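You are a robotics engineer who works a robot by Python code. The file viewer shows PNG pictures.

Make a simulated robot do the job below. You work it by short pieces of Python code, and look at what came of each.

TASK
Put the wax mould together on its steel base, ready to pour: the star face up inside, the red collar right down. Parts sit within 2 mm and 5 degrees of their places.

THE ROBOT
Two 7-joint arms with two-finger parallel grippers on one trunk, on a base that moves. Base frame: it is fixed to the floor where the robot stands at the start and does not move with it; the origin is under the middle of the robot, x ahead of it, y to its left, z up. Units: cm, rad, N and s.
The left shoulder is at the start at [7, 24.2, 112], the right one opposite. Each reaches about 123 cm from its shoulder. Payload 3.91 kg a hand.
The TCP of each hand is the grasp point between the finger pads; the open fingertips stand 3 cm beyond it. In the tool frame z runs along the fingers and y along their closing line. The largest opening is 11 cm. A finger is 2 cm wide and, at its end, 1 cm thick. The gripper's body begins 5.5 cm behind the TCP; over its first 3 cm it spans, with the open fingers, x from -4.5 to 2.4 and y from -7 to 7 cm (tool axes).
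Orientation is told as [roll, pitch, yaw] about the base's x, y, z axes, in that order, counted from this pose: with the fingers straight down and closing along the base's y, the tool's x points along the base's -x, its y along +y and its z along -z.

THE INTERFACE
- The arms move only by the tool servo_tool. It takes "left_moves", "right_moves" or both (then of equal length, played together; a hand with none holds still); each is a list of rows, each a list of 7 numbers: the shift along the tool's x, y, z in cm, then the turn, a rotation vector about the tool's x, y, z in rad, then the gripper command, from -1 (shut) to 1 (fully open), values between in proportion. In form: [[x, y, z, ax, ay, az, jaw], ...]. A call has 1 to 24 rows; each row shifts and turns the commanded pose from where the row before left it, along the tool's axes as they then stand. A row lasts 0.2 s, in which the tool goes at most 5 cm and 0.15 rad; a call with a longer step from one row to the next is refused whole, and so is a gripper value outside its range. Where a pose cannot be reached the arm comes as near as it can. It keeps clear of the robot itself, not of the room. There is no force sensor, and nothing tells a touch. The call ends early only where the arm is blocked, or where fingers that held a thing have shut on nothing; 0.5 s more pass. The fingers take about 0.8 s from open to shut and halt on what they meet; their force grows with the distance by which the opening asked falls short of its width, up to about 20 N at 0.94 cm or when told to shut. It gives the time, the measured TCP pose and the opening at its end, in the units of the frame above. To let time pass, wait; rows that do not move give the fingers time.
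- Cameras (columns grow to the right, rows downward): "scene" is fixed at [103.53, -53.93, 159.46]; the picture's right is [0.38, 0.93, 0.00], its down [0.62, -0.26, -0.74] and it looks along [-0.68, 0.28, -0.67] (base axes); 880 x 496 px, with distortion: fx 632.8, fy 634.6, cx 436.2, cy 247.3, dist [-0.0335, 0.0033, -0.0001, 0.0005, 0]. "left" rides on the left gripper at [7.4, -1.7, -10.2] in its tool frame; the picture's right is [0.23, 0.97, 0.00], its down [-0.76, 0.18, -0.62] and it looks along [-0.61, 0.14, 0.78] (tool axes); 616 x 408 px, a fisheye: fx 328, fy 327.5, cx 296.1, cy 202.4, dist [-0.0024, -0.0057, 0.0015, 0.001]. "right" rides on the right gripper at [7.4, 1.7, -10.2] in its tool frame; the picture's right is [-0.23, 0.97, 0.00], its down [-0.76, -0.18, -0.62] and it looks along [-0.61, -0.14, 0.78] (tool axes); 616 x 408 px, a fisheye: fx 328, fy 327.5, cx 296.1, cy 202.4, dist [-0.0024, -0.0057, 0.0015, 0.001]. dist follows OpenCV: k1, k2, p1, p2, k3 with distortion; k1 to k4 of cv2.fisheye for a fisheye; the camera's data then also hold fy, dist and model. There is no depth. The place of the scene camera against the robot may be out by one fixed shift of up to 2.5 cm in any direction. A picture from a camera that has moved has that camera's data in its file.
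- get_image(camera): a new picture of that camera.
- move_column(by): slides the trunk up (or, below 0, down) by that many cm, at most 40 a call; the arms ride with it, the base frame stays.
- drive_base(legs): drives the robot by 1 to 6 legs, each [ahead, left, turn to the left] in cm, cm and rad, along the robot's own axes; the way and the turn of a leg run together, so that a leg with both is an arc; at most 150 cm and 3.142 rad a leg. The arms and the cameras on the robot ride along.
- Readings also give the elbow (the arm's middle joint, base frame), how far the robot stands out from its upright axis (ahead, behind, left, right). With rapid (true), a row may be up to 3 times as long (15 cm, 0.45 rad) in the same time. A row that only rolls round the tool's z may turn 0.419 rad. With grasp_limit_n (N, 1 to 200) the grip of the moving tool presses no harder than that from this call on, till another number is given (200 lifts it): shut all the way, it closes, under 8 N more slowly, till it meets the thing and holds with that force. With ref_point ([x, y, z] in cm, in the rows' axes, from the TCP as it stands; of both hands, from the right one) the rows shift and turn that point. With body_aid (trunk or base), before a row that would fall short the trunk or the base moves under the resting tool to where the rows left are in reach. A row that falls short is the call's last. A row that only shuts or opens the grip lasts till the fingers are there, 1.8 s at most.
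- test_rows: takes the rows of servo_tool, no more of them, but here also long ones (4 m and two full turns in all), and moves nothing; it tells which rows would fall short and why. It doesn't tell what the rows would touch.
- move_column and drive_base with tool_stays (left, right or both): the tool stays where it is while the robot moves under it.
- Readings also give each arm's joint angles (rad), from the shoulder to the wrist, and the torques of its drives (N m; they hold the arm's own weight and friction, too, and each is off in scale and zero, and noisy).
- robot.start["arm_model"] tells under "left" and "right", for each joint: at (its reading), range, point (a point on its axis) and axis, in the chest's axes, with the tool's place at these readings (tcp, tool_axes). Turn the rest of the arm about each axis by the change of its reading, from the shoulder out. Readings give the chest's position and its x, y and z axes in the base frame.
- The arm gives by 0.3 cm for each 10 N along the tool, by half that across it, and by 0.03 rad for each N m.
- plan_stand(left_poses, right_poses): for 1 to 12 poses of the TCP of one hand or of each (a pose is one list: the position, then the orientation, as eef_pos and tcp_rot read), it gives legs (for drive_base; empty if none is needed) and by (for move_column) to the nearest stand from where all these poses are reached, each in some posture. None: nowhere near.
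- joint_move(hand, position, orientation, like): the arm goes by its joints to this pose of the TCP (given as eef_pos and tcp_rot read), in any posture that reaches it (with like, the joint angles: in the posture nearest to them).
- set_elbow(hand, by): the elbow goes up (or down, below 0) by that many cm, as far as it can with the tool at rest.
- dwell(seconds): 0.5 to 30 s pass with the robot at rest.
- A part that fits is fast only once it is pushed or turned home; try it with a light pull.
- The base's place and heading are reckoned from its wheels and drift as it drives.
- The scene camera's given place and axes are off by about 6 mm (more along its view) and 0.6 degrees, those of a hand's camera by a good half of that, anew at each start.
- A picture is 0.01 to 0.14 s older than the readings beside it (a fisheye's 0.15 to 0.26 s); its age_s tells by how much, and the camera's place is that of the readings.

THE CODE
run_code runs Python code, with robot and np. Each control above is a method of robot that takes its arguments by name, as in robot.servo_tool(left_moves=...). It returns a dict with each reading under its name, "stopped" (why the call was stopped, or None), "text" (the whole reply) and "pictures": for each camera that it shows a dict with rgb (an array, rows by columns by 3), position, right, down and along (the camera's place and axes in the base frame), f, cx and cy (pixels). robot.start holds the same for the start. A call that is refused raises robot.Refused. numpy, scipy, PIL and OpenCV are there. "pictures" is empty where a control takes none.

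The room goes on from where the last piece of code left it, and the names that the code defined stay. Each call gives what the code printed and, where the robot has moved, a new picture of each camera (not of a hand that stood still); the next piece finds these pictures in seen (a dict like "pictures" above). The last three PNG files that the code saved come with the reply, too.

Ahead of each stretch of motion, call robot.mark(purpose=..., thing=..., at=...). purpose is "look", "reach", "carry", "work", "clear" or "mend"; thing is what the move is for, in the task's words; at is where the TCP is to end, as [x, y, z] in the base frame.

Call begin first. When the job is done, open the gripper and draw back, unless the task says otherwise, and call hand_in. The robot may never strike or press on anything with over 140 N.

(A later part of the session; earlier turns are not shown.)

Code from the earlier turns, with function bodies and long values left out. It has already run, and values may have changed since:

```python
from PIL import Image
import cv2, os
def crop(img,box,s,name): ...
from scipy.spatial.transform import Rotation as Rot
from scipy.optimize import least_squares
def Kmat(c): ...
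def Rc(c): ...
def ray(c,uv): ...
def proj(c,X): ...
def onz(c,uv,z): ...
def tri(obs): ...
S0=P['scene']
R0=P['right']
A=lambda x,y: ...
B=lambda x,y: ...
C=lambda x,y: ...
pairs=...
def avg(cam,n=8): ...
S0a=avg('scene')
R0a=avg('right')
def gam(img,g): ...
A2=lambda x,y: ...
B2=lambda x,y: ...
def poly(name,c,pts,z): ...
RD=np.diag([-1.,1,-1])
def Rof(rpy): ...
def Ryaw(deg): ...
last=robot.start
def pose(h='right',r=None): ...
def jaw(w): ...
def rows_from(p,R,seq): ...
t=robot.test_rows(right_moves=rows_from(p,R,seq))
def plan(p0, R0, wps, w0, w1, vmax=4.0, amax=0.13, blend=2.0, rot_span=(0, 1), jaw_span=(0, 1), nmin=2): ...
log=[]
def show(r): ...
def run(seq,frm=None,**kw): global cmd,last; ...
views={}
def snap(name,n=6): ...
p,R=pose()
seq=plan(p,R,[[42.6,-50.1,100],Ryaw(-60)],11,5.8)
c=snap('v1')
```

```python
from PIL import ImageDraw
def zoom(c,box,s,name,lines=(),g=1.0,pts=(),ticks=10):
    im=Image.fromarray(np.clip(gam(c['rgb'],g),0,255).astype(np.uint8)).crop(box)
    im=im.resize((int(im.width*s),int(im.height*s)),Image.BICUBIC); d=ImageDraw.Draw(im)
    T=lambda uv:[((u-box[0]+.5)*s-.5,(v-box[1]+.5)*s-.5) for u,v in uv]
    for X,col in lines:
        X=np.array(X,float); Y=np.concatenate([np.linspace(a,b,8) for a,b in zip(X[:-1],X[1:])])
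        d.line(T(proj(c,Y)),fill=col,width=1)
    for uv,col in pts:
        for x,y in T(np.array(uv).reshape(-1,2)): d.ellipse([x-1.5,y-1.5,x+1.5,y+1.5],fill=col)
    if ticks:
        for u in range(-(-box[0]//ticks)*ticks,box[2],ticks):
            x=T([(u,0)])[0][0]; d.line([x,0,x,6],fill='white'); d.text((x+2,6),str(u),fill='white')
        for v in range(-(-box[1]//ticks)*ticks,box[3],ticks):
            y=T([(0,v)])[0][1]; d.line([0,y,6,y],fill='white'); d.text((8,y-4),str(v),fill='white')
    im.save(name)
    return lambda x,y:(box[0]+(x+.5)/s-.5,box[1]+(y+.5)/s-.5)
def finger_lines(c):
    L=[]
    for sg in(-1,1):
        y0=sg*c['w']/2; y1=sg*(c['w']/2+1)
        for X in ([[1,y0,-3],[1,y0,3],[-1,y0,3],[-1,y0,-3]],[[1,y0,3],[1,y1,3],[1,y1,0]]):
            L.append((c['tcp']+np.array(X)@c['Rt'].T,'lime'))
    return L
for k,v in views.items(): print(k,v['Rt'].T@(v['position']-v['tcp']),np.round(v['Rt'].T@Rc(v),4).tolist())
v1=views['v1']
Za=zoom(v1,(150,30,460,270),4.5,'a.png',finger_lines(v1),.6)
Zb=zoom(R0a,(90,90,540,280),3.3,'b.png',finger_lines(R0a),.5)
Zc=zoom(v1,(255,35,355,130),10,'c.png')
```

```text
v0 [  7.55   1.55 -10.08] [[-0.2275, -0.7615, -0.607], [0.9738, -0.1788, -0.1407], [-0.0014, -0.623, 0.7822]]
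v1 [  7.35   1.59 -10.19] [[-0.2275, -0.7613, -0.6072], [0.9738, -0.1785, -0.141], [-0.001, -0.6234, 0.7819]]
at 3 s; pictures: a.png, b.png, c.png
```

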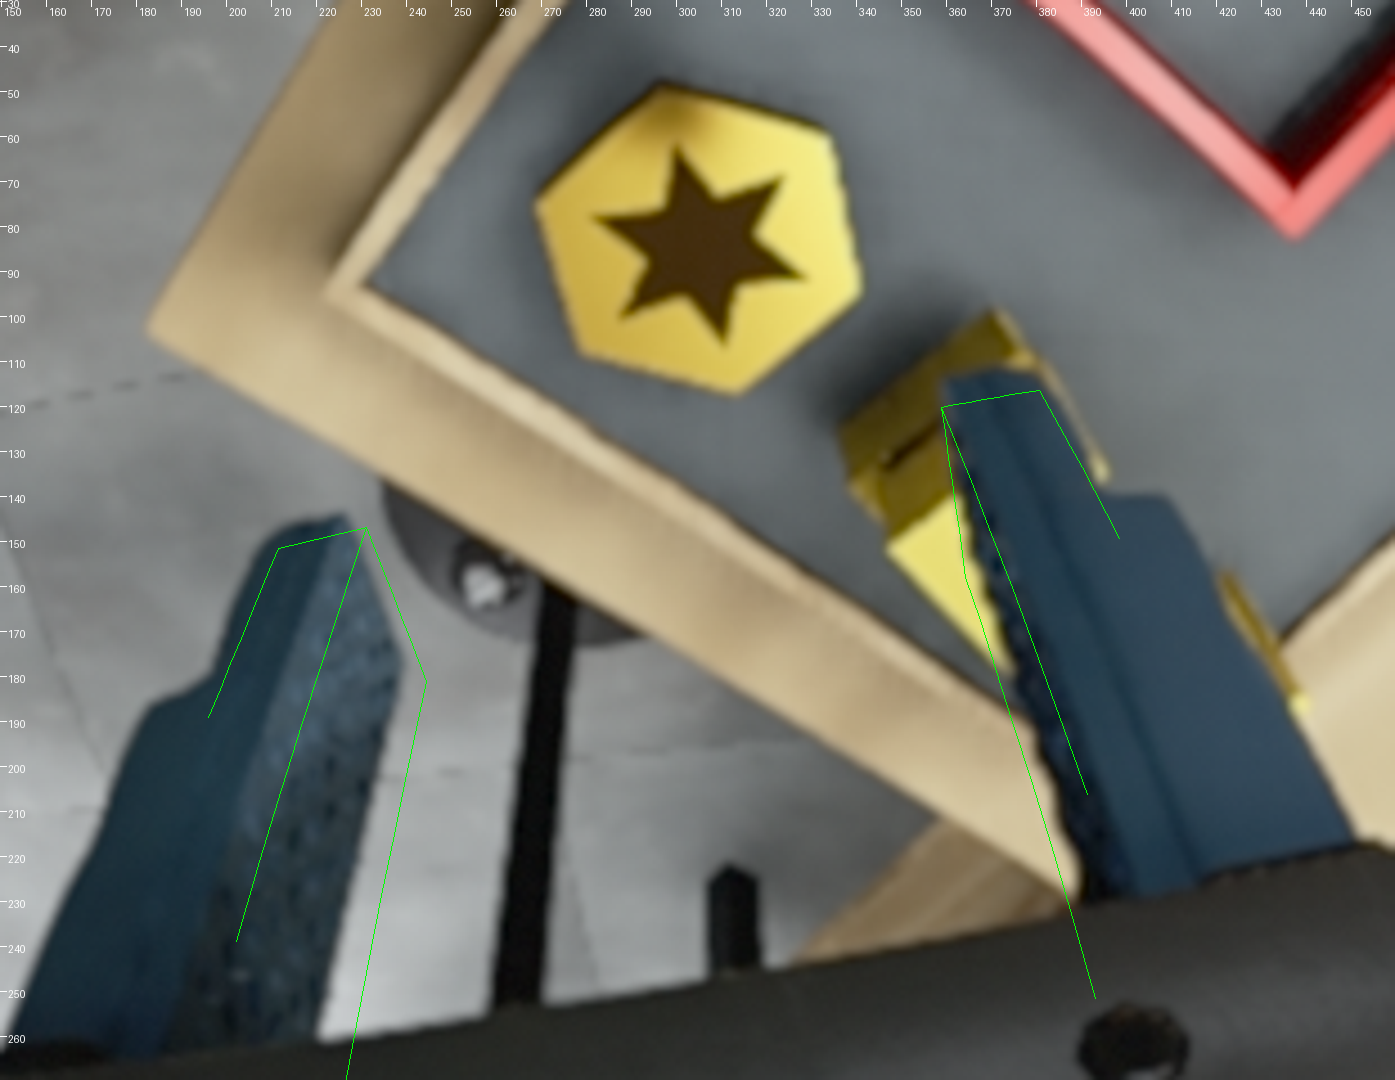

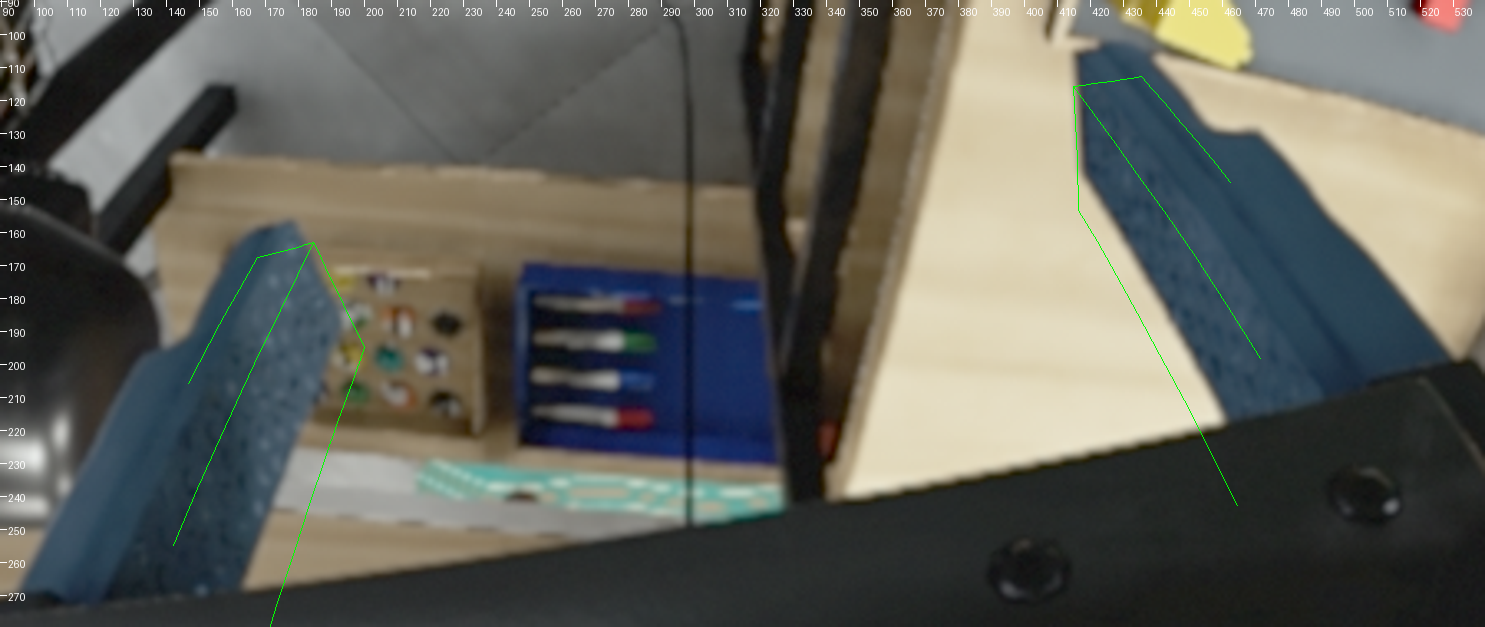

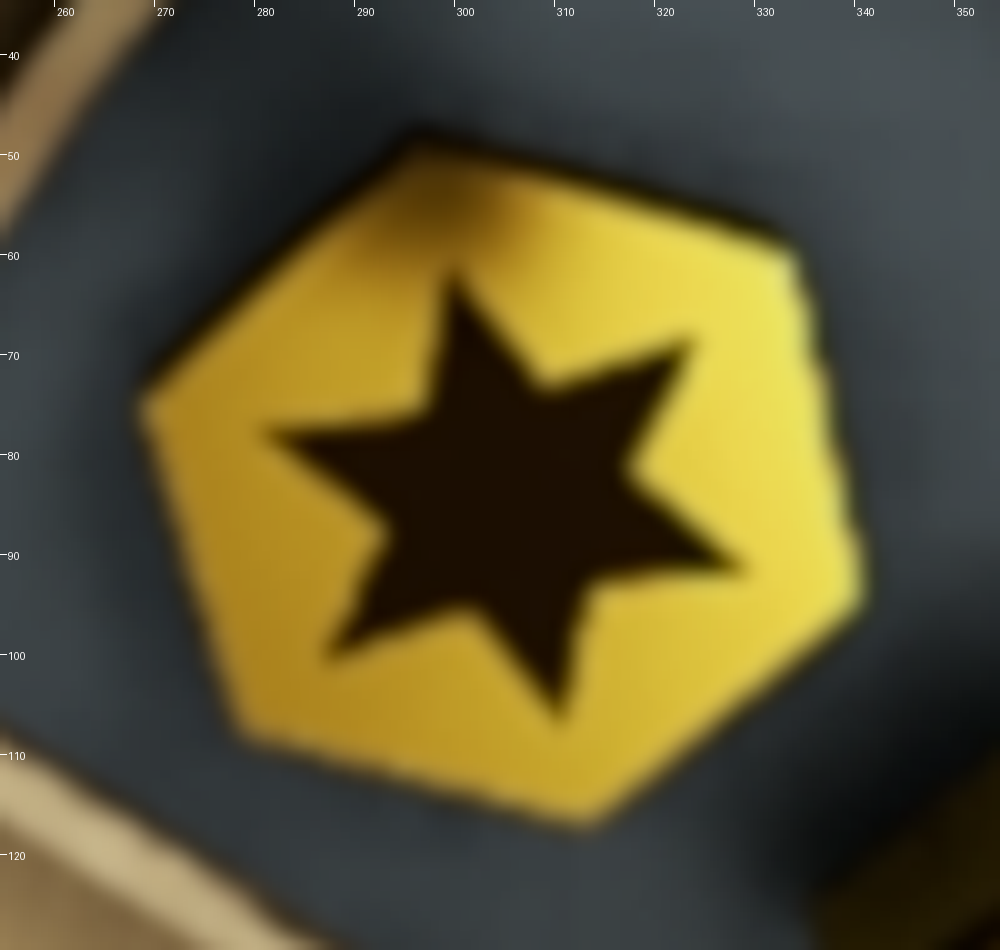

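```python
Rn=np.array([[-0.2275,-0.7614,-0.6071],[0.9738,-0.1786,-0.1408],[-0.0012,-0.6232,0.782]]); u,s,vt=np.linalg.svd(Rn); Rn=u@vt
tn=np.array([7.4,1.7,-10.2])
def mkcam(c,pos,R):
    d=dict(c); d['position']=np.array(pos,float); d['right'],d['down'],d['along']=R[:,0],R[:,1],R[:,2]; return d
FX=[[1,-5.5,3],[-1,-5.5,3],[1,5.5,3],[-1,5.5,3],[1,-2.96,3],[-1,-2.96,3],[1,2.96,3]]
FU=[Zb(294,220),Zb(343,322),Zb(1075,53),Zb(1086,174),Za(345,513),Za(404,665),Za(941,379)]
def f(x):
    c=mkcam(v1,tn+x[:3],Rot.from_rotvec(x[3:]).as_matrix()@Rn)
    return np.r_[(proj(c,FX)-FU).ravel()/.7,x[:3]/.3,x[3:]/.006]
s=least_squares(f,np.zeros(6)); print(s.x[:3],np.degrees(s.x[3:]),s.fun, f(np.zeros(6))*.7)
ext=s.x.copy()
def tcp_from_cam(c):
    Rt=Rc(c)@Rn.T; return c['position']-Rt@tn,Rt
def cor(c,e=None):
    e=ext if e is None else e
    p,Rt=tcp_from_cam(c); return mkcam(c,p+Rt@(tn+e[:3]),Rt@Rot.from_rotvec(e[3:]).as_matrix()@Rn)
hexu=[Zc(*p) for p in [(137,405),(415,145),(795,255),(868,600),(592,832),(240,738)]]
staru=[Zc(*p) for p in [(428,412),(545,390),(626,470),(595,585),(473,607),(388,530)]]
for nm,cc,c0 in(('raw',v1,R0a),('cor',cor(v1),cor(R0a))):
    poly(nm,cc,hexu,88.15); print(onz(cc,staru,88.15).mean(0))
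    print(tri([(cc,hexu[3]),(c0,C(468,116))]),tri([(cc,hexu[2]),(c0,C(567,45))]),tri([(cc,Za(1295,242)),(c0,C(632,420))]))
r=robot.get_image(camera='right'); print(r['text'])
```

```text
[-0.45 -0.06  0.41] [ 0.09 -0.27  0.28] [-1.66 -1.48  0.48  1.62  0.04 -1.72 -1.82  2.22  0.54 -1.61  2.13  0.95  0.09  0.3  -1.51 -0.21  1.38  0.25 -0.8   0.82] [ 2.95  3.69  3.58  4.65 -4.36  6.65 -5.77  7.68  3.05  4.53  3.34  4.88 -2.28  7.72  0.    0.    0.    0.    0.    0.  ]
raw centre [ 42.87 -49.45  88.15]
    [ 40.22 -49.52  88.15] len 2.66 ang 61.1
    [ 41.5  -47.19  88.15] len 2.67 ang 1.0
    [ 44.17 -47.14  88.15] len 2.61 ang -58.9
    [ 45.52 -49.38  88.15] len 2.67 ang -118.7
    [ 44.24 -51.72  88.15] len 2.65 ang -179.2
    [ 41.59 -51.75  88.15] len 2.62 ang 121.4
[ 42.88 -49.45  88.15]
(array([ 45.45, -49.56,  87.52]), array([0.22, 0.22])) (array([ 44.07, -47.26,  87.56]), array([0.2, 0.2])) (array([ 51.71, -46.03,  87.99]), array([0.26, 0.26]))
cor centre [ 42.99 -49.88  88.15]
    [ 40.38 -49.93  88.15] len 2.61 ang 60.9
    [ 41.65 -47.65  88.15] len 2.62 ang 0.7
    [ 44.27 -47.61  88.15] len 2.57 ang -59.1
    [ 45.59 -49.82  88.15] len 2.63 ang -118.9
    [ 44.32 -52.12  88.15] len 2.61 ang -179.5
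    [ 41.71 -52.14  88.15] len 2.58 ang 121.1
[ 43.   -49.88  88.15]
(array([ 45.79, -50.  ,  87.55]), array([0.06, 0.06])) (array([ 44.44, -47.72,  87.6 ]), array([0.07, 0.07])) (array([ 52.03, -46.54,  87.91]), array([0.02, 0.02]))
taken
at 3 s; pictures: none, as the robot has not moved
```

```python
print(onz(cor(v1),staru,87.57).mean(0))
def rpy(R): return np.degrees(Rot.from_matrix(R@RD).as_euler('xyz'))
p,Rt=tcp_from_cam(v1); print(p,rpy(Rt))
seq=plan(p,cmd[1],[[43.1,-50.05,93.0],Ryaw(-59.2)],5.8,5.8)
run(seq,frm=(p,cmd[1]))
v2=snap('v2'); p,Rt=tcp_from_cam(v2); print(p,rpy(Rt))
Za2=zoom(v2,(150,0,480,250),4.5,'a.png',g=.7)
```

```text
[ 43.06 -50.05  87.57]
[ 42.46 -50.06 100.07] [ -0.3    0.16 -59.82]
4 rows; aim [ 43.1  -50.05  93.  ]
t 4.5 stopped None pos [43.13, -50.14, 92.98] rot deg [  0.    -0.06 -59.36] w 5.92
  q [-0.848, 1.347, 0.941, 2.426, 1.525, -1.731, 1.712] tau [9.57, 21.55, 11.12, 0.91, -0.1, 0.09, -0.28] chest [0.92, -0.48, 112.14]
[ 43.21 -50.14  92.85] [ -0.11  -0.13 -59.29]
at 5 s; pictures: scene, right, a.png
```

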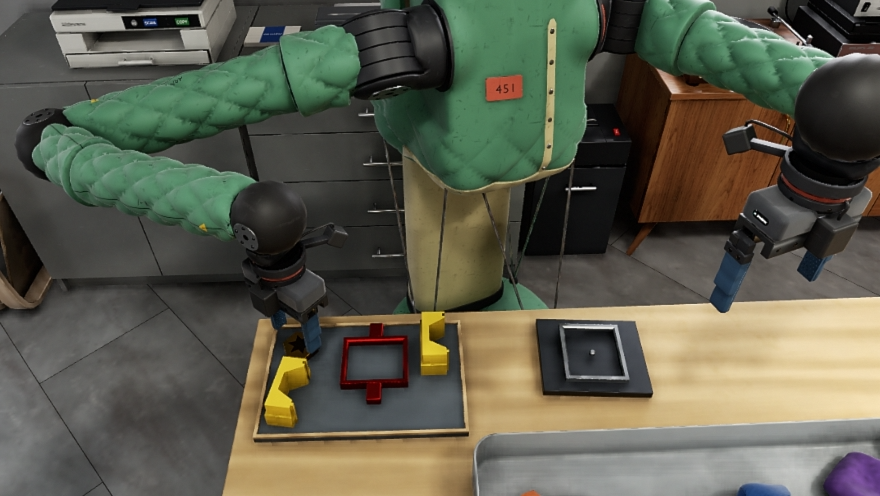

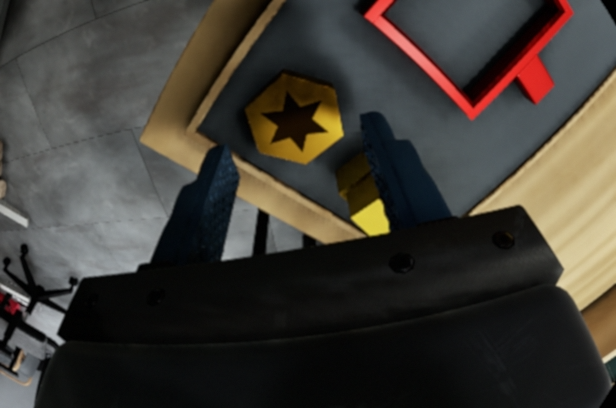

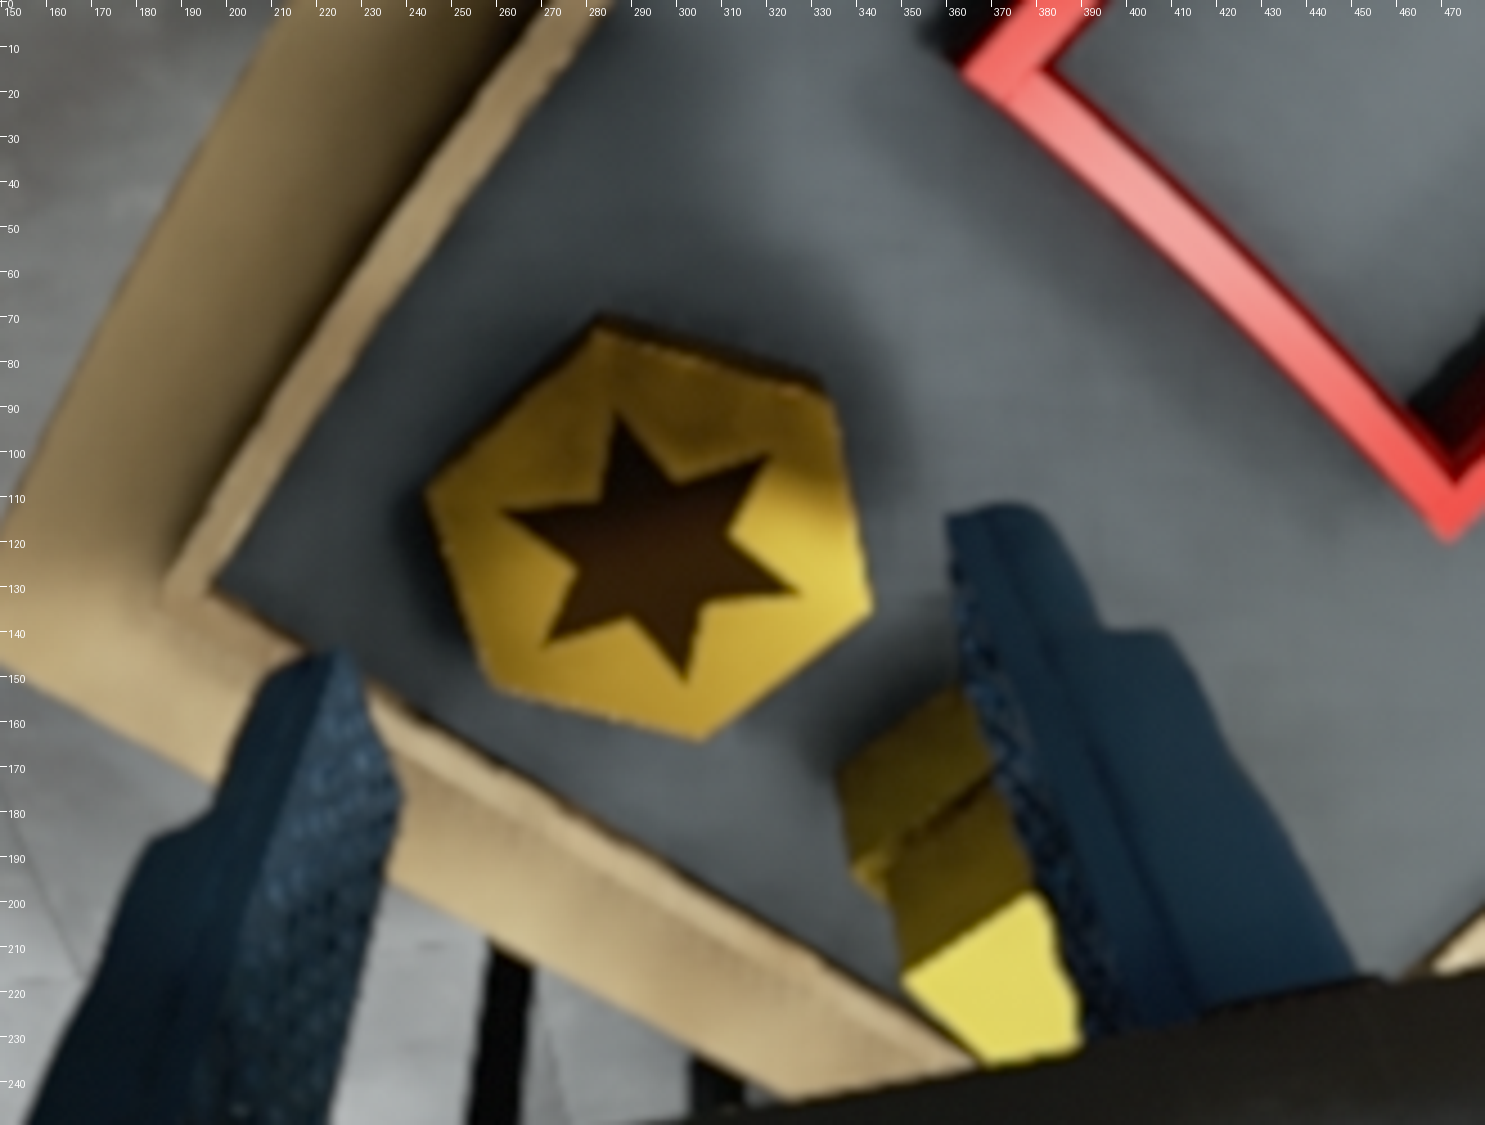

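```python
obs=[]  # (view, point name, uv)
def add(view,names,uvs):
    for n,u in zip(names,uvs):
        if u is not None: obs.append((view,n,np.array(u,float)))
hn=['hx%d'%i for i in range(6)]; sn=['st%d'%i for i in range(6)]
add('v1',hn,hexu); add('v1',sn,staru)
add('v2',hn,[Za2(*p) for p in [(423,492),(597,328),(832,396),(874,608),(702,743),(494,686)]])
add('v2',sn,[Za2(*p) for p in [(600,501),(677,486),(728,538),(704,604),(631,616),(579,570)]])
add('S',hn[:5],[A2(*p) for p in [(372,104),(527,120),(569,235),(448,337)]]); add('S',[hn[5]],[A2(252,203)])
add('v0',[hn[2],hn[3]],[C(567,45),C(468,116)])
for k,(a,c) in pairs.items():
    if k=='tray nr': continue
    add('S',[k],[A(*a)]); add('v0',[k],[C(*c)])
add('v1',['col d','h1 back far','tray fl','table c'],[Za(1295,242),Za(886,547),Za(323,296),Za(146,330)])
add('v2',['col d','col a','h1 back far','tray fl','table c'],[Za2(1449,545),Za2(958,73),Za2(902,982),Za2(160,600),(139.3,140.8)])
add('S',['tray fl','table c'],[A(210,180),A(116,146)])
add('v2',['h1 bot back far'],[Za2(833,768)]); add('v1',['h1 bot back far'],[Za(835,428)]); add('v0',['h1 bot back far'],[C(312,150)])
def meanpose(c):
    p,Rt=tcp_from_cam(c); return (p+c['tcp'])/2, Rot.from_matrix([Rt,c['Rt']]).mean().as_matrix()
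def camfrom(c,p,Rt,e): return mkcam(c,p+Rt@(tn+e[:3]),Rt@Rot.from_rotvec(e[3:]).as_matrix()@Rn)
def BA(fw=1.0):
    vs=sorted({o[0] for o in obs}-{'S'}); ns=sorted({o[1] for o in obs}); ns=[n for n in ns if sum(o[1]==n for o in obs)>1]
    X0={n:tri([(S0 if v=='S' else cor(views[v]),u) for v,m,u in obs if m==n])[0] for n in ns}
    mp={v:meanpose(views[v]) for v in vs}
    def unpack(x):
        e=x[:6]; cams={'S':mkcam(S0a,S0['position']+x[6:9],Rot.from_rotvec(x[9:12]).as_matrix()@Rc(S0))}
        for i,v in enumerate(vs):
            d=x[15+6*i:21+6*i]; cams[v]=camfrom(views[v],mp[v][0]+d[:3],Rot.from_rotvec(d[3:]).as_matrix()@mp[v][1],e)
        X=x[15+6*len(vs):].reshape(-1,3); return e,cams,dict(zip(ns,X))
    def f(x):
        e,cams,X=unpack(x); r=[e[:3]/.3,e[3:]/.006,x[6:9]/1.2,x[9:12]/.01,x[12:15]/np.array([.1,.05,.1])]
        for i in range(len(vs)): d=x[15+6*i:21+6*i]; r+=[d[:3]/.06,d[3:]/.0012]
        F=np.array(FX,float); F[:,0]*=1+x[12]; F[:,1]+=np.sign(F[:,1])*x[13]; F[:,2]+=x[14]
        r.append(fw*(proj(camfrom(v1,np.zeros(3),np.eye(3),e),F)-FU).ravel()/.7)
        for v in cams:
            o=[(X[n],u) for vv,n,u in obs if vv==v and n in X]
            r.append((proj(cams[v],[a for a,b in o])-np.array([b for a,b in o])).ravel()/.5)
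        return np.concatenate(r)
    s=least_squares(f,np.r_[np.zeros(15+6*len(vs)),np.ravel([X0[n] for n in ns])],loss='soft_l1',f_scale=2,x_scale='jac')
    sd=np.sqrt(np.diag(np.linalg.inv(s.jac.T@s.jac)))
    e,cams,X=unpack(s.x)
    print('rms',np.sqrt(np.mean(s.fun**2)),'ext',e[:3],np.degrees(e[3:]),'sd',sd[:3],np.degrees(sd[3:6]),'scene',s.x[6:9],np.degrees(s.x[9:12]),'finger',s.x[12:15])
    for i,v in enumerate(vs): d=s.x[15+6*i:21+6*i]; print(v,'fit',mp[v][0]+d[:3],'read',views[v]['tcp'],'cam',tcp_from_cam(views[v])[0],np.degrees(d[3:]))
    return e,cams,X
e,cams,X=BA()
for n in X: print(n,X[n])
print(np.mean([X[n] for n in hn],0),np.mean([X[n] for n in sn],0))
print(tri([(cams['S'],A2(108,943)),(cams['v0'],C(148,530))]),tri([(cams['S'],B2(820,632)),(cams['v0'],C(985,445))]),tri([(cams['S'],B2(98,760)),(cams['v0'],C(607,397))]))
def vz(c,uv,xy):
    d=ray(c,uv)[0]; t=np.dot(np.array(xy[:2])-c['position'][:2],d[:2])/np.dot(d[:2],d[:2]); return c['position']+t*d
print('hex bottom',vz(cams['S'],A2(574,277),X['hx2']),'collar bottom',vz(cams['S'],B2(98,760),X['col d']))
```

```text
rms 0.4883538252233256 ext [-0.51 -0.    0.2 ] [0.2  0.24 0.43] sd [0.09 0.06 0.13] [0.19 0.24 0.16] scene [0.18 0.8  0.19] [ 0.09 -0.39  0.71] finger [-0.05  0.06 -0.02]
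v0 fit [ 46.49 -70.22 111.77] read [ 46.58 -70.14 111.83] cam [ 46.43 -70.29 111.71] [-0.01  0.02 -0.01]
v1 fit [ 42.51 -50.05 100.02] read [ 42.53 -49.96 100.08] cam [ 42.46 -50.06 100.07] [-0.01 -0.    0.  ]
v2 fit [ 43.17 -50.09  92.97] read [ 43.13 -50.14  92.98] cam [ 43.21 -50.14  92.85] [ 0.01 -0.   -0.  ]
col a [ 44.29 -43.78  87.89]
col b [ 47.44 -35.11  88.03]
col c [ 55.03 -37.72  88.07]
col d [ 51.97 -46.45  87.98]
h1 back far [ 46.77 -52.68  90.75]
h1 back near [ 53.53 -56.47  90.79]
h1 bot back far [ 46.39 -52.74  86.52]
h1 in far [ 49.64 -53.09  90.82]
h1 in near [ 51.83 -54.3   90.78]
h2 back far [ 46.36 -32.44  91.  ]
h2 back near [ 53.66 -35.07  91.  ]
hx0 [ 40.36 -50.    87.58]
hx1 [ 41.7  -47.63  87.59]
hx2 [ 44.34 -47.59  87.67]
hx3 [ 45.69 -49.87  87.67]
hx4 [ 44.37 -52.22  87.67]
hx5 [ 41.73 -52.24  87.59]
st0 [ 42.26 -49.32  88.19]
st1 [ 43.01 -48.98  88.  ]
st2 [ 43.68 -49.29  88.28]
st3 [ 43.74 -50.25  88.02]
st4 [ 43.01 -50.7   87.91]
st5 [ 42.28 -50.32  87.88]
tab [ 55.63 -43.78  87.83]
tab2 [ 56.27 -42.02  87.91]
table c [ 34.   -54.69  85.47]
tray fl [ 37.34 -52.66  86.78]
tray nl [ 55.18 -58.93  86.72]
[ 43.03 -49.93  87.63] [ 43.   -49.81  88.04]
(array([ 53.67, -56.89,  86.57]), array([0.08, 0.08])) (array([ 53.58, -35.23,  86.6 ]), array([0.14, 0.14])) (array([ 51.9 , -46.38,  86.68]), array([0.08, 0.08]))
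hex bottom [ 44.33 -47.67  86.67] collar bottom [ 51.97 -46.45  86.7 ]
at 5 s; pictures: none, as the robot has not moved
```

```python
ext=e.copy(); SC=cams['S']
p=np.array([43.17,-50.09,92.97])
seq=plan(p,cmd[1],[[43.03,-49.94,89.85],Ryaw(-59.2)],5.8,5.8,vmax=1.5)
seq.append((seq[-1][0],seq[-1][1],-1))
run(seq,frm=(p,cmd[1]))
v3=snap('v3'); p,Rt=meanpose(v3); print(p,rpy(Rt))
Za3=zoom(v3,(150,40,480,270),4.5,'a.png',g=.7)
```

```text
6 rows; aim [ 43.03 -49.94  89.85]
t 7.1 stopped None pos [42.88, -49.81, 89.91] rot deg [  0.     0.06 -59.36] w 4.56
  q [-0.817, 1.328, 0.843, 2.431, 1.464, -1.7, 1.709] tau [9.51, 21.83, 10.1, 0.19, -0.11, -0.03, -0.23] chest [0.77, -0.52, 112.11]
[ 42.91 -49.76  89.89] [ -0.03   0.01 -59.41]
at 7 s; pictures: scene, right, a.png
```

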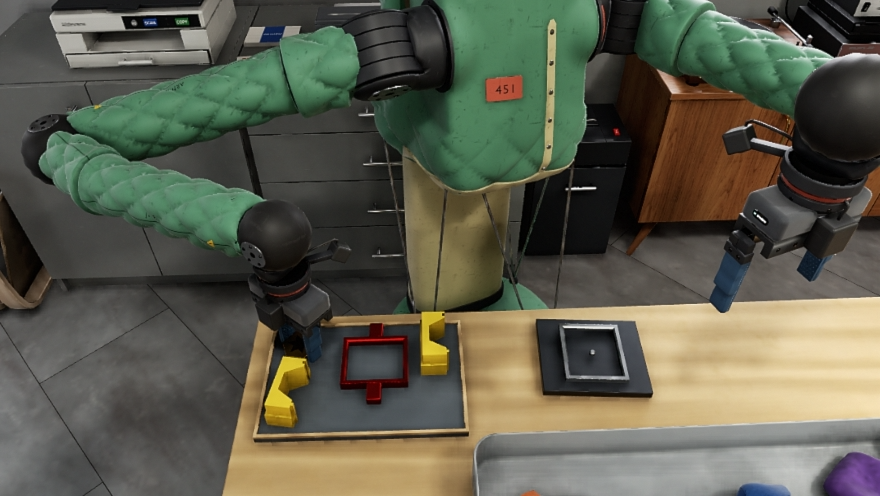

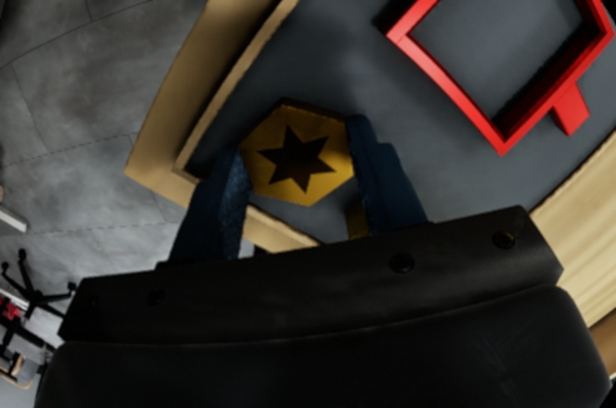

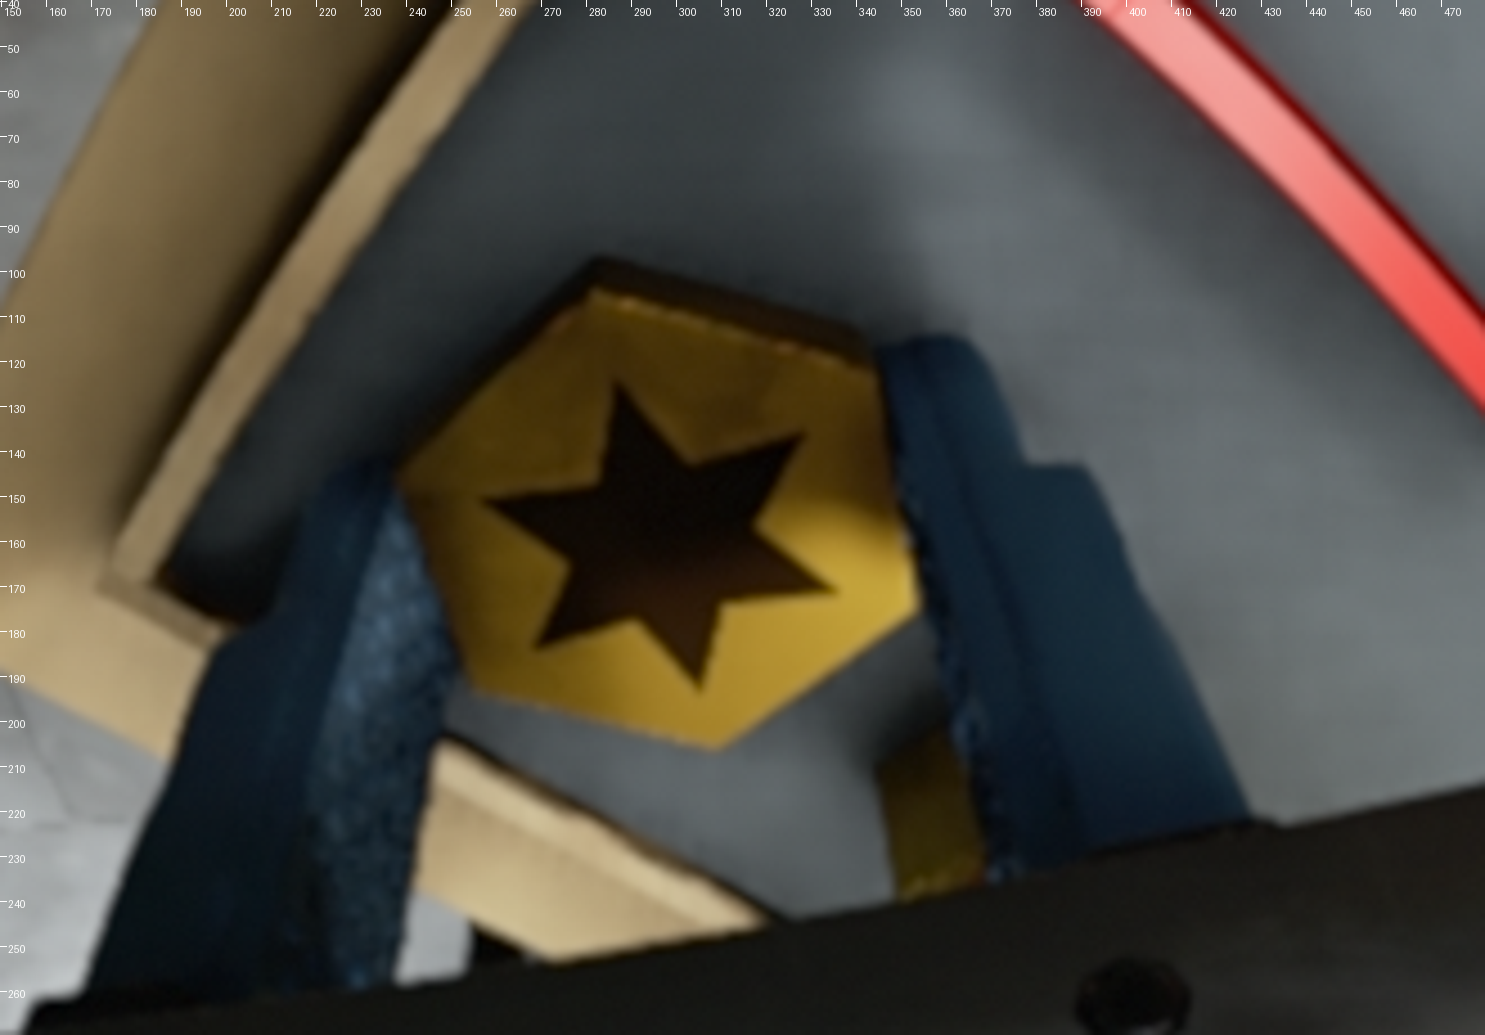

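```python
rimu=[B(*p) for p in [(312,148),(778,160),(877,598),(370,588)]]
Xr=poly('rim out',SC,rimu,87.9); bc=Xr.mean(0)
robot.mark(purpose='carry',thing='star insert',at=[float(bc[0]),float(bc[1]),90.2])
p,_=meanpose(v3)
seq=plan(p,cmd[1],[[p[0],p[1],96.8],[bc[0]-1.0,bc[1]-3.5,96.3],Ryaw(-83.8)],0,0,blend=3.0,rot_span=(.12,1))
run(seq,frm=(p,cmd[1]))
v4=snap('v4'); p,Rt=meanpose(v4); print(p,rpy(Rt))
Za4=zoom(v4,(130,0,480,230),4.3,'a.png',g=.6)
```

```text
rim out centre [ 59.6  -11.35  87.9 ]
    [ 53.38 -13.34  87.9 ] len 8.64 ang 66.5
    [56.82 -5.41 87.9 ] len 9.79 ang -23.5
    [65.8  -9.32 87.9 ] len 8.70 ang -113.0
    [ 62.39 -17.33  87.9 ] len 9.86 ang 156.1
14 rows; aim [ 58.6  -14.85  96.3 ]
t 10.3 stopped None pos [58.56, -15.04, 96.16] rot deg [  0.06  -0.23 -83.82] w 4.56
  q [-0.894, 2.429, 0.878, 2.255, 1.843, -1.115, 2.768] tau [39.5, 6.84, 11.04, -5.31, -0.15, 0.13, -0.2] chest [1.12, -0.15, 111.96]
[ 58.57 -15.02  96.16] [ -0.    -0.19 -83.85]
at 10 s; pictures: scene, right, a.png
```

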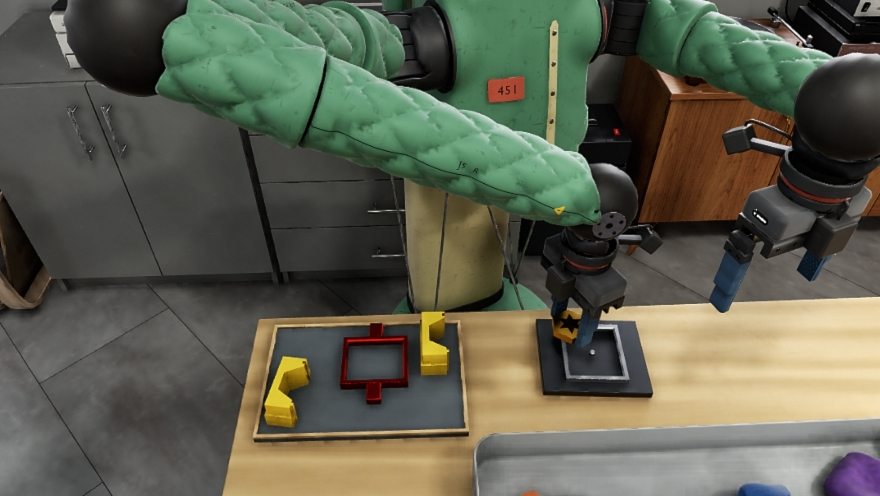

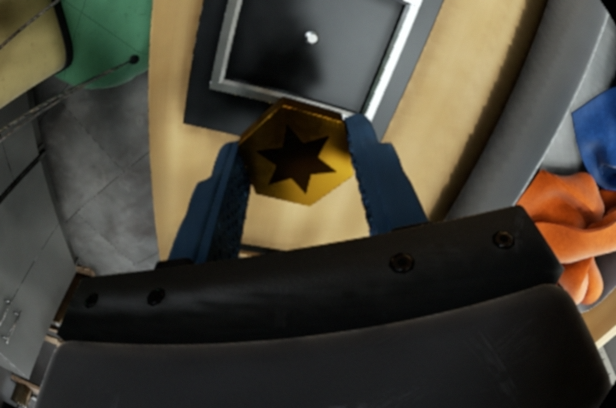

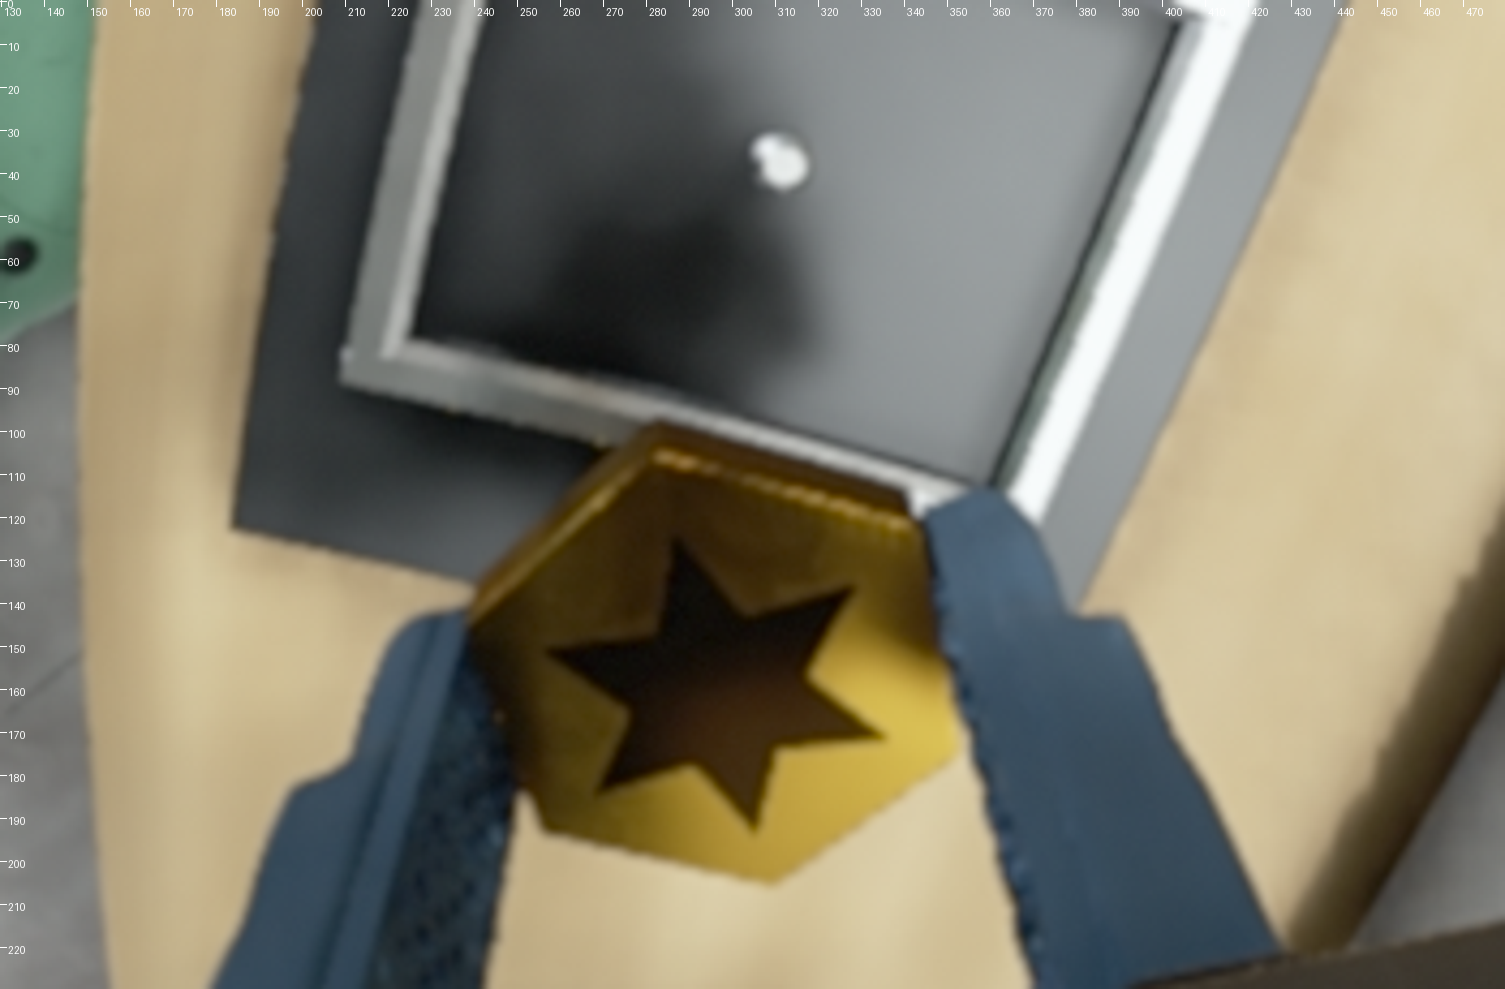

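```python
from scipy.ndimage import map_coordinates, gaussian_filter1d
def edge_pts(c,a,b,rad=2.0,n=8,trim=.1,g=1.6,sign=0):
    a=np.array(a,float);b=np.array(b,float); da,db=ray(c,[a,b]); out=[]
    img=(np.asarray(c['rgb'],float)/255)**g
    s=np.arange(-rad-2,rad+2.01,.1); Ln=np.linalg.norm(b-a)
    for t in np.linspace(trim,1-trim,n):
        u0,u1=proj(c,c['position']+np.array([da*(1-t)+db*t,da*(1-t-.01)+db*(t+.01)]))
        tg=(u1-u0)/np.linalg.norm(u1-u0); nr=np.array([-tg[1],tg[0]]); hw=min(3,Ln*(1-2*trim)/n/2)
        Q=u0+s[:,None,None]*nr+np.linspace(-hw,hw,7)[None,:,None]*tg
        prof=np.stack([map_coordinates(img[...,k],[Q[...,1],Q[...,0]],order=1,mode='nearest').mean(1) for k in range(3)],1)
        gr=gaussian_filter1d(prof,6,axis=0,order=1); m=np.linalg.norm(gr,axis=1) if not sign else sign*gr.sum(1); m[np.abs(s)>rad]=0; i=m.argmax()
        if abs(s[i])<rad-.15 and m[i]>0: out.append(u0+s[i]*nr)
    return np.array(out)
PR={}  # name -> [value, prior mean, prior sd]
def par(n,v,sd=50):
    v=np.atleast_1d(np.array(v,float)); PR[n]=[v.copy(),v.copy(),np.ones_like(v)*np.array(sd,float)]
OB=[]  # (view, kind, fn, uv, sigma, tag)
views['S']=S0a
def addview(v,sd=.06):
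    views[v]['mp']=meanpose(views[v]); par('d_'+v,np.zeros(6),[sd]*3+[.0012]*3)
def rv(x): return cv2.Rodrigues(np.asarray(x,float))[0]
def toolpose(v,q):
    p,Rt=views[v]['mp']; d=q['d_'+v]; return p+d[:3],rv(d[3:])@Rt
def campose(v,q):
    e=q['ext']
    if v[0]=='S': return S0['position']+q['sc'][:3],rv(q['sc'][3:])@RS0
    if v=='T': return tn+e[:3],rv(e[3:])@Rn
    p,Rt=toolpose(v,q); return p+Rt@(tn+e[:3]),Rt@rv(e[3:])@Rn
RS0=Rc(S0); views['T']=v1
def Q(): return {k:v[0] for k,v in PR.items()}
def cam(v,img=None):
    return mkcam(views[img or v],*campose(v,Q()))
def camrays(v,uv): return ray(mkcam(views[v],np.zeros(3),np.eye(3)),uv)
def opt(v,fn,uv,sg=.5,tag=''): OB.append((v,'p',fn,camrays(v,uv),sg,tag,np.array(uv)))
def oed(v,fn,a,b,sg=.5,tag='',img=None,**kw):
    uv=edge_pts(views[img or v],a,b,**kw)
    if len(uv)>1: OB.append((v,'e',fn,camrays(v,uv),sg,tag,uv))
    else: print('no edge',v,tag)
def resid(q,obl):
    cp={}; out=[]
    for v,k,fn,d,sg,tag,uv in obl:
        if v not in cp: cp[v]=campose(v,q)
        p,R=cp[v]; Y=(np.atleast_2d(fn(q))-p)@R; f=views[v]['f']
        if k=='p':
            Y=Y/np.linalg.norm(Y,axis=1,keepdims=True); out.append(((Y-d)*f/sg).ravel())
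        else:
            a,b=Y; nr=np.array([a[1]*b[2]-a[2]*b[1],a[2]*b[0]-a[0]*b[2],a[0]*b[1]-a[1]*b[0]]); out.append(d@nr/np.sqrt(nr@nr)*f/sg)
    return out
class Spy(dict):
    def __getitem__(s,k): s.used.add(k); return dict.__getitem__(s,k)
def solve(show=(),thr=1.5):
    global SD
    names=list(PR); ix=np.r_[0,np.cumsum([len(PR[n][0]) for n in names])]
    m=np.concatenate([PR[n][1] for n in names]); sd=np.concatenate([PR[n][2] for n in names])
    un=lambda x:{n:x[ix[i]:ix[i+1]] for i,n in enumerate(names)}
    dep=[];sz=[]
    for o in OB:
        sp=Spy(Q()); sp.used=set(); sz.append(len(resid(sp,[o])[0])); dep.append(sp.used)
    off=len(m)+np.r_[0,np.cumsum(sz)]
    f=lambda x:np.concatenate([(x-m)/sd]+resid(un(x),OB))
    def jac(x):
        J=np.zeros((off[-1],len(x))); J[:len(x)]=np.diag(1/sd); r0=resid(un(x),OB)
        for i,n in enumerate(names):
            ids=[k for k,dp in enumerate(dep) if n in dp]; sub=[OB[k] for k in ids]
            for j in range(ix[i],ix[i+1]):
                y=x.copy(); y[j]+=1e-6
                for k,r in zip(ids,resid(un(y),sub)): J[off[k]:off[k+1],j]=(r-r0[k])/1e-6
        return J
    s=least_squares(f,np.concatenate([PR[n][0] for n in names]),jac=jac,loss='soft_l1',f_scale=1.5,x_scale='jac',max_nfev=40)
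    SD=un(np.sqrt(np.diag(np.linalg.inv(s.jac.T@s.jac))))
    for n,v in un(s.x).items(): PR[n][0]=v.copy()
    print('rms',np.sqrt(np.mean(s.fun**2)))
    for o,r in zip(OB,resid(Q(),OB)):
        if np.sqrt(np.mean(r**2))>thr: print('  big',o[0],o[5],np.round(r*o[4],1))
    for n in show: print(n,np.round(PR[n][0],3).tolist(),'+-',np.round(SD[n],3).tolist())
par('ext',np.zeros(6),[.3]*3+[.006]*3); PR['ext'][0]=ext.copy()
par('sc',np.zeros(6),[1.2]*3+[.01]*3); par('fing',[.95,0.03,3],[.07,.05,.07])
for v in('v0','v1','v2','v3','v4'): addview(v)
add('v3',['col d','col a','tray fl'],[(502.3,155.0),(386.7,36.3),Za3(94,587)])
for n in X:
    if n[:2] in('hx','st'): continue
    par('P'+n,X[n])
    for v,mn,u in obs:
        if mn==n: opt(v,lambda q,n=n:q['P'+n],u,.7,n)
for F_,u in zip(FX,FU): opt('T',lambda q,F=F_:np.array([F[0]*q['fing'][0],F[1]+np.sign(F[1])*q['fing'][1],q['fing'][2]]),u,.8,'finger')
# objects: pose = x,y,z,yaw deg,(tilt rotvec deg x,y)
def place(ps,L):
    R=rv([0,0,np.radians(ps[3])])
    if len(ps)>4: R=rv(np.radians([ps[4],ps[5],0]))@R
    return np.array(L,float)@R.T+ps[:3]
par('hexd',[2.63,1.85,.9,0.02,1.0],[.2,.3,.3,.15,.2]) # R, star tip, star inner, star height, thickness
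def hv(q,i,z=0): a=np.radians(180-60*i); return [q['hexd'][0]*np.cos(a),q['hexd'][0]*np.sin(a),-z*q['hexd'][4]]
def sv(q,j): a=np.radians(180-30*j); r=q['hexd'][1+j%2]; return [r*np.cos(a),r*np.sin(a),q['hexd'][3]]
par('hex0',[43.03,-49.93,87.63,.8])
par('hexT',[0,0,-2.25,60,0,0],[5,.03,5,1,3,3])  # in the hand frame (tool axes turned to z up)
W=lambda n:(lambda q,L:place(q[n],L)); TT=lambda n:(lambda q,L:place(q[n],L)@RD)
def auto(v,fn,tag,img=None,t=(0,1),**kw):
    a,b=fn(Q()); a,b=proj(cam(v),[a+(b-a)*t[0],a+(b-a)*t[1]]); oed(v,fn,a,b,tag=tag,img=img,**kw)
def hexobs(v,Tf,sides,img=None,tag='hex',star=range(12),**kw):
    for i in sides: auto(v,lambda q,i=i:Tf(q,[hv(q,i),hv(q,i+1)]),tag+' side%d'%i,img,n=4,trim=.15,sg=.7,**kw)
    for j in star: auto(v,lambda q,j=j:Tf(q,[sv(q,j),sv(q,j+1)]),tag+' star%d'%j,img,n=3,trim=.3,**kw)
for v,mn,u in obs:
    if mn[:2]=='hx': opt(v,lambda q,i=int(mn[2]):place(q['hex0'],[hv(q,i)]),u,.8,mn)
    if mn[:2]=='st': opt(v,lambda q,i=int(mn[2]):place(q['hex0'],[sv(q,2*i+1)]),u,.8,mn)
for i,p_ in enumerate([(658,637),(746,617),(806,676),(775,749),(694,762),(630,710)]): opt('T',lambda q,i=i:TT('hexT')(q,[sv(q,2*i+1)]),Za4(*p_),.8,'heldst')
for i,p_ in enumerate([(541,652),(674,531),(858,582),(891,738),(755,837),(594,797)]): opt('T',lambda q,i=i:TT('hexT')(q,[sv(q,2*i)]),Za4(*p_),1.2,'heldtip')
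solve(['ext','hexd','hex0','hexT'])
hexobs('v1',W('hex0'),[2,3,4,5]);hexobs('v2',W('hex0'),[2,3,4,5]);hexobs('T',TT('hexT'),[3,4],'v4','held')
solve(['ext','sc','fing','hexd','hex0','hexT'])
Zs=zoom(S0a,(528,310,660,405),11,'a.png',g=.6)
Z4=zoom(v4,(175,0,450,145),5.5,'b.png',g=.8)
```

```text
rms 0.3694624062503404
ext [-0.478, -0.069, 0.212, -0.0, 0.002, 0.006] +- [0.088, 0.06, 0.122, 0.003, 0.004, 0.003]
hexd [2.646, 1.775, 0.857, 0.106, 1.0] +- [0.024, 0.04, 0.014, 0.051, 0.2]
hex0 [43.049, -49.854, 87.813, 0.594] +- [0.048, 0.075, 0.169, 0.347]
hexT [-0.008, 0.009, -1.858, 59.657, -0.392, -0.528] +- [0.13, 0.026, 0.233, 0.609, 1.58, 1.646]
rms 0.40145807141409956
ext [-0.481, -0.072, 0.204, -0.001, 0.002, 0.006] +- [0.086, 0.057, 0.121, 0.003, 0.004, 0.003]
sc [0.166, 0.419, 0.103, 0.006, -0.005, 0.01] +- [0.565, 0.612, 0.639, 0.007, 0.007, 0.006]
fing [0.95, 0.062, 2.99] +- [0.018, 0.038, 0.069]
hexd [2.624, 1.816, 0.886, 0.124, 1.0] +- [0.02, 0.021, 0.01, 0.026, 0.2]
hex0 [43.033, -49.833, 87.826, 0.368] +- [0.047, 0.072, 0.164, 0.23]
hexT [0.022, 0.004, -1.921, 59.655, -0.071, -0.267] +- [0.081, 0.02, 0.154, 0.292, 0.604, 0.709]
at 10 s; pictures: a.png, b.png
```

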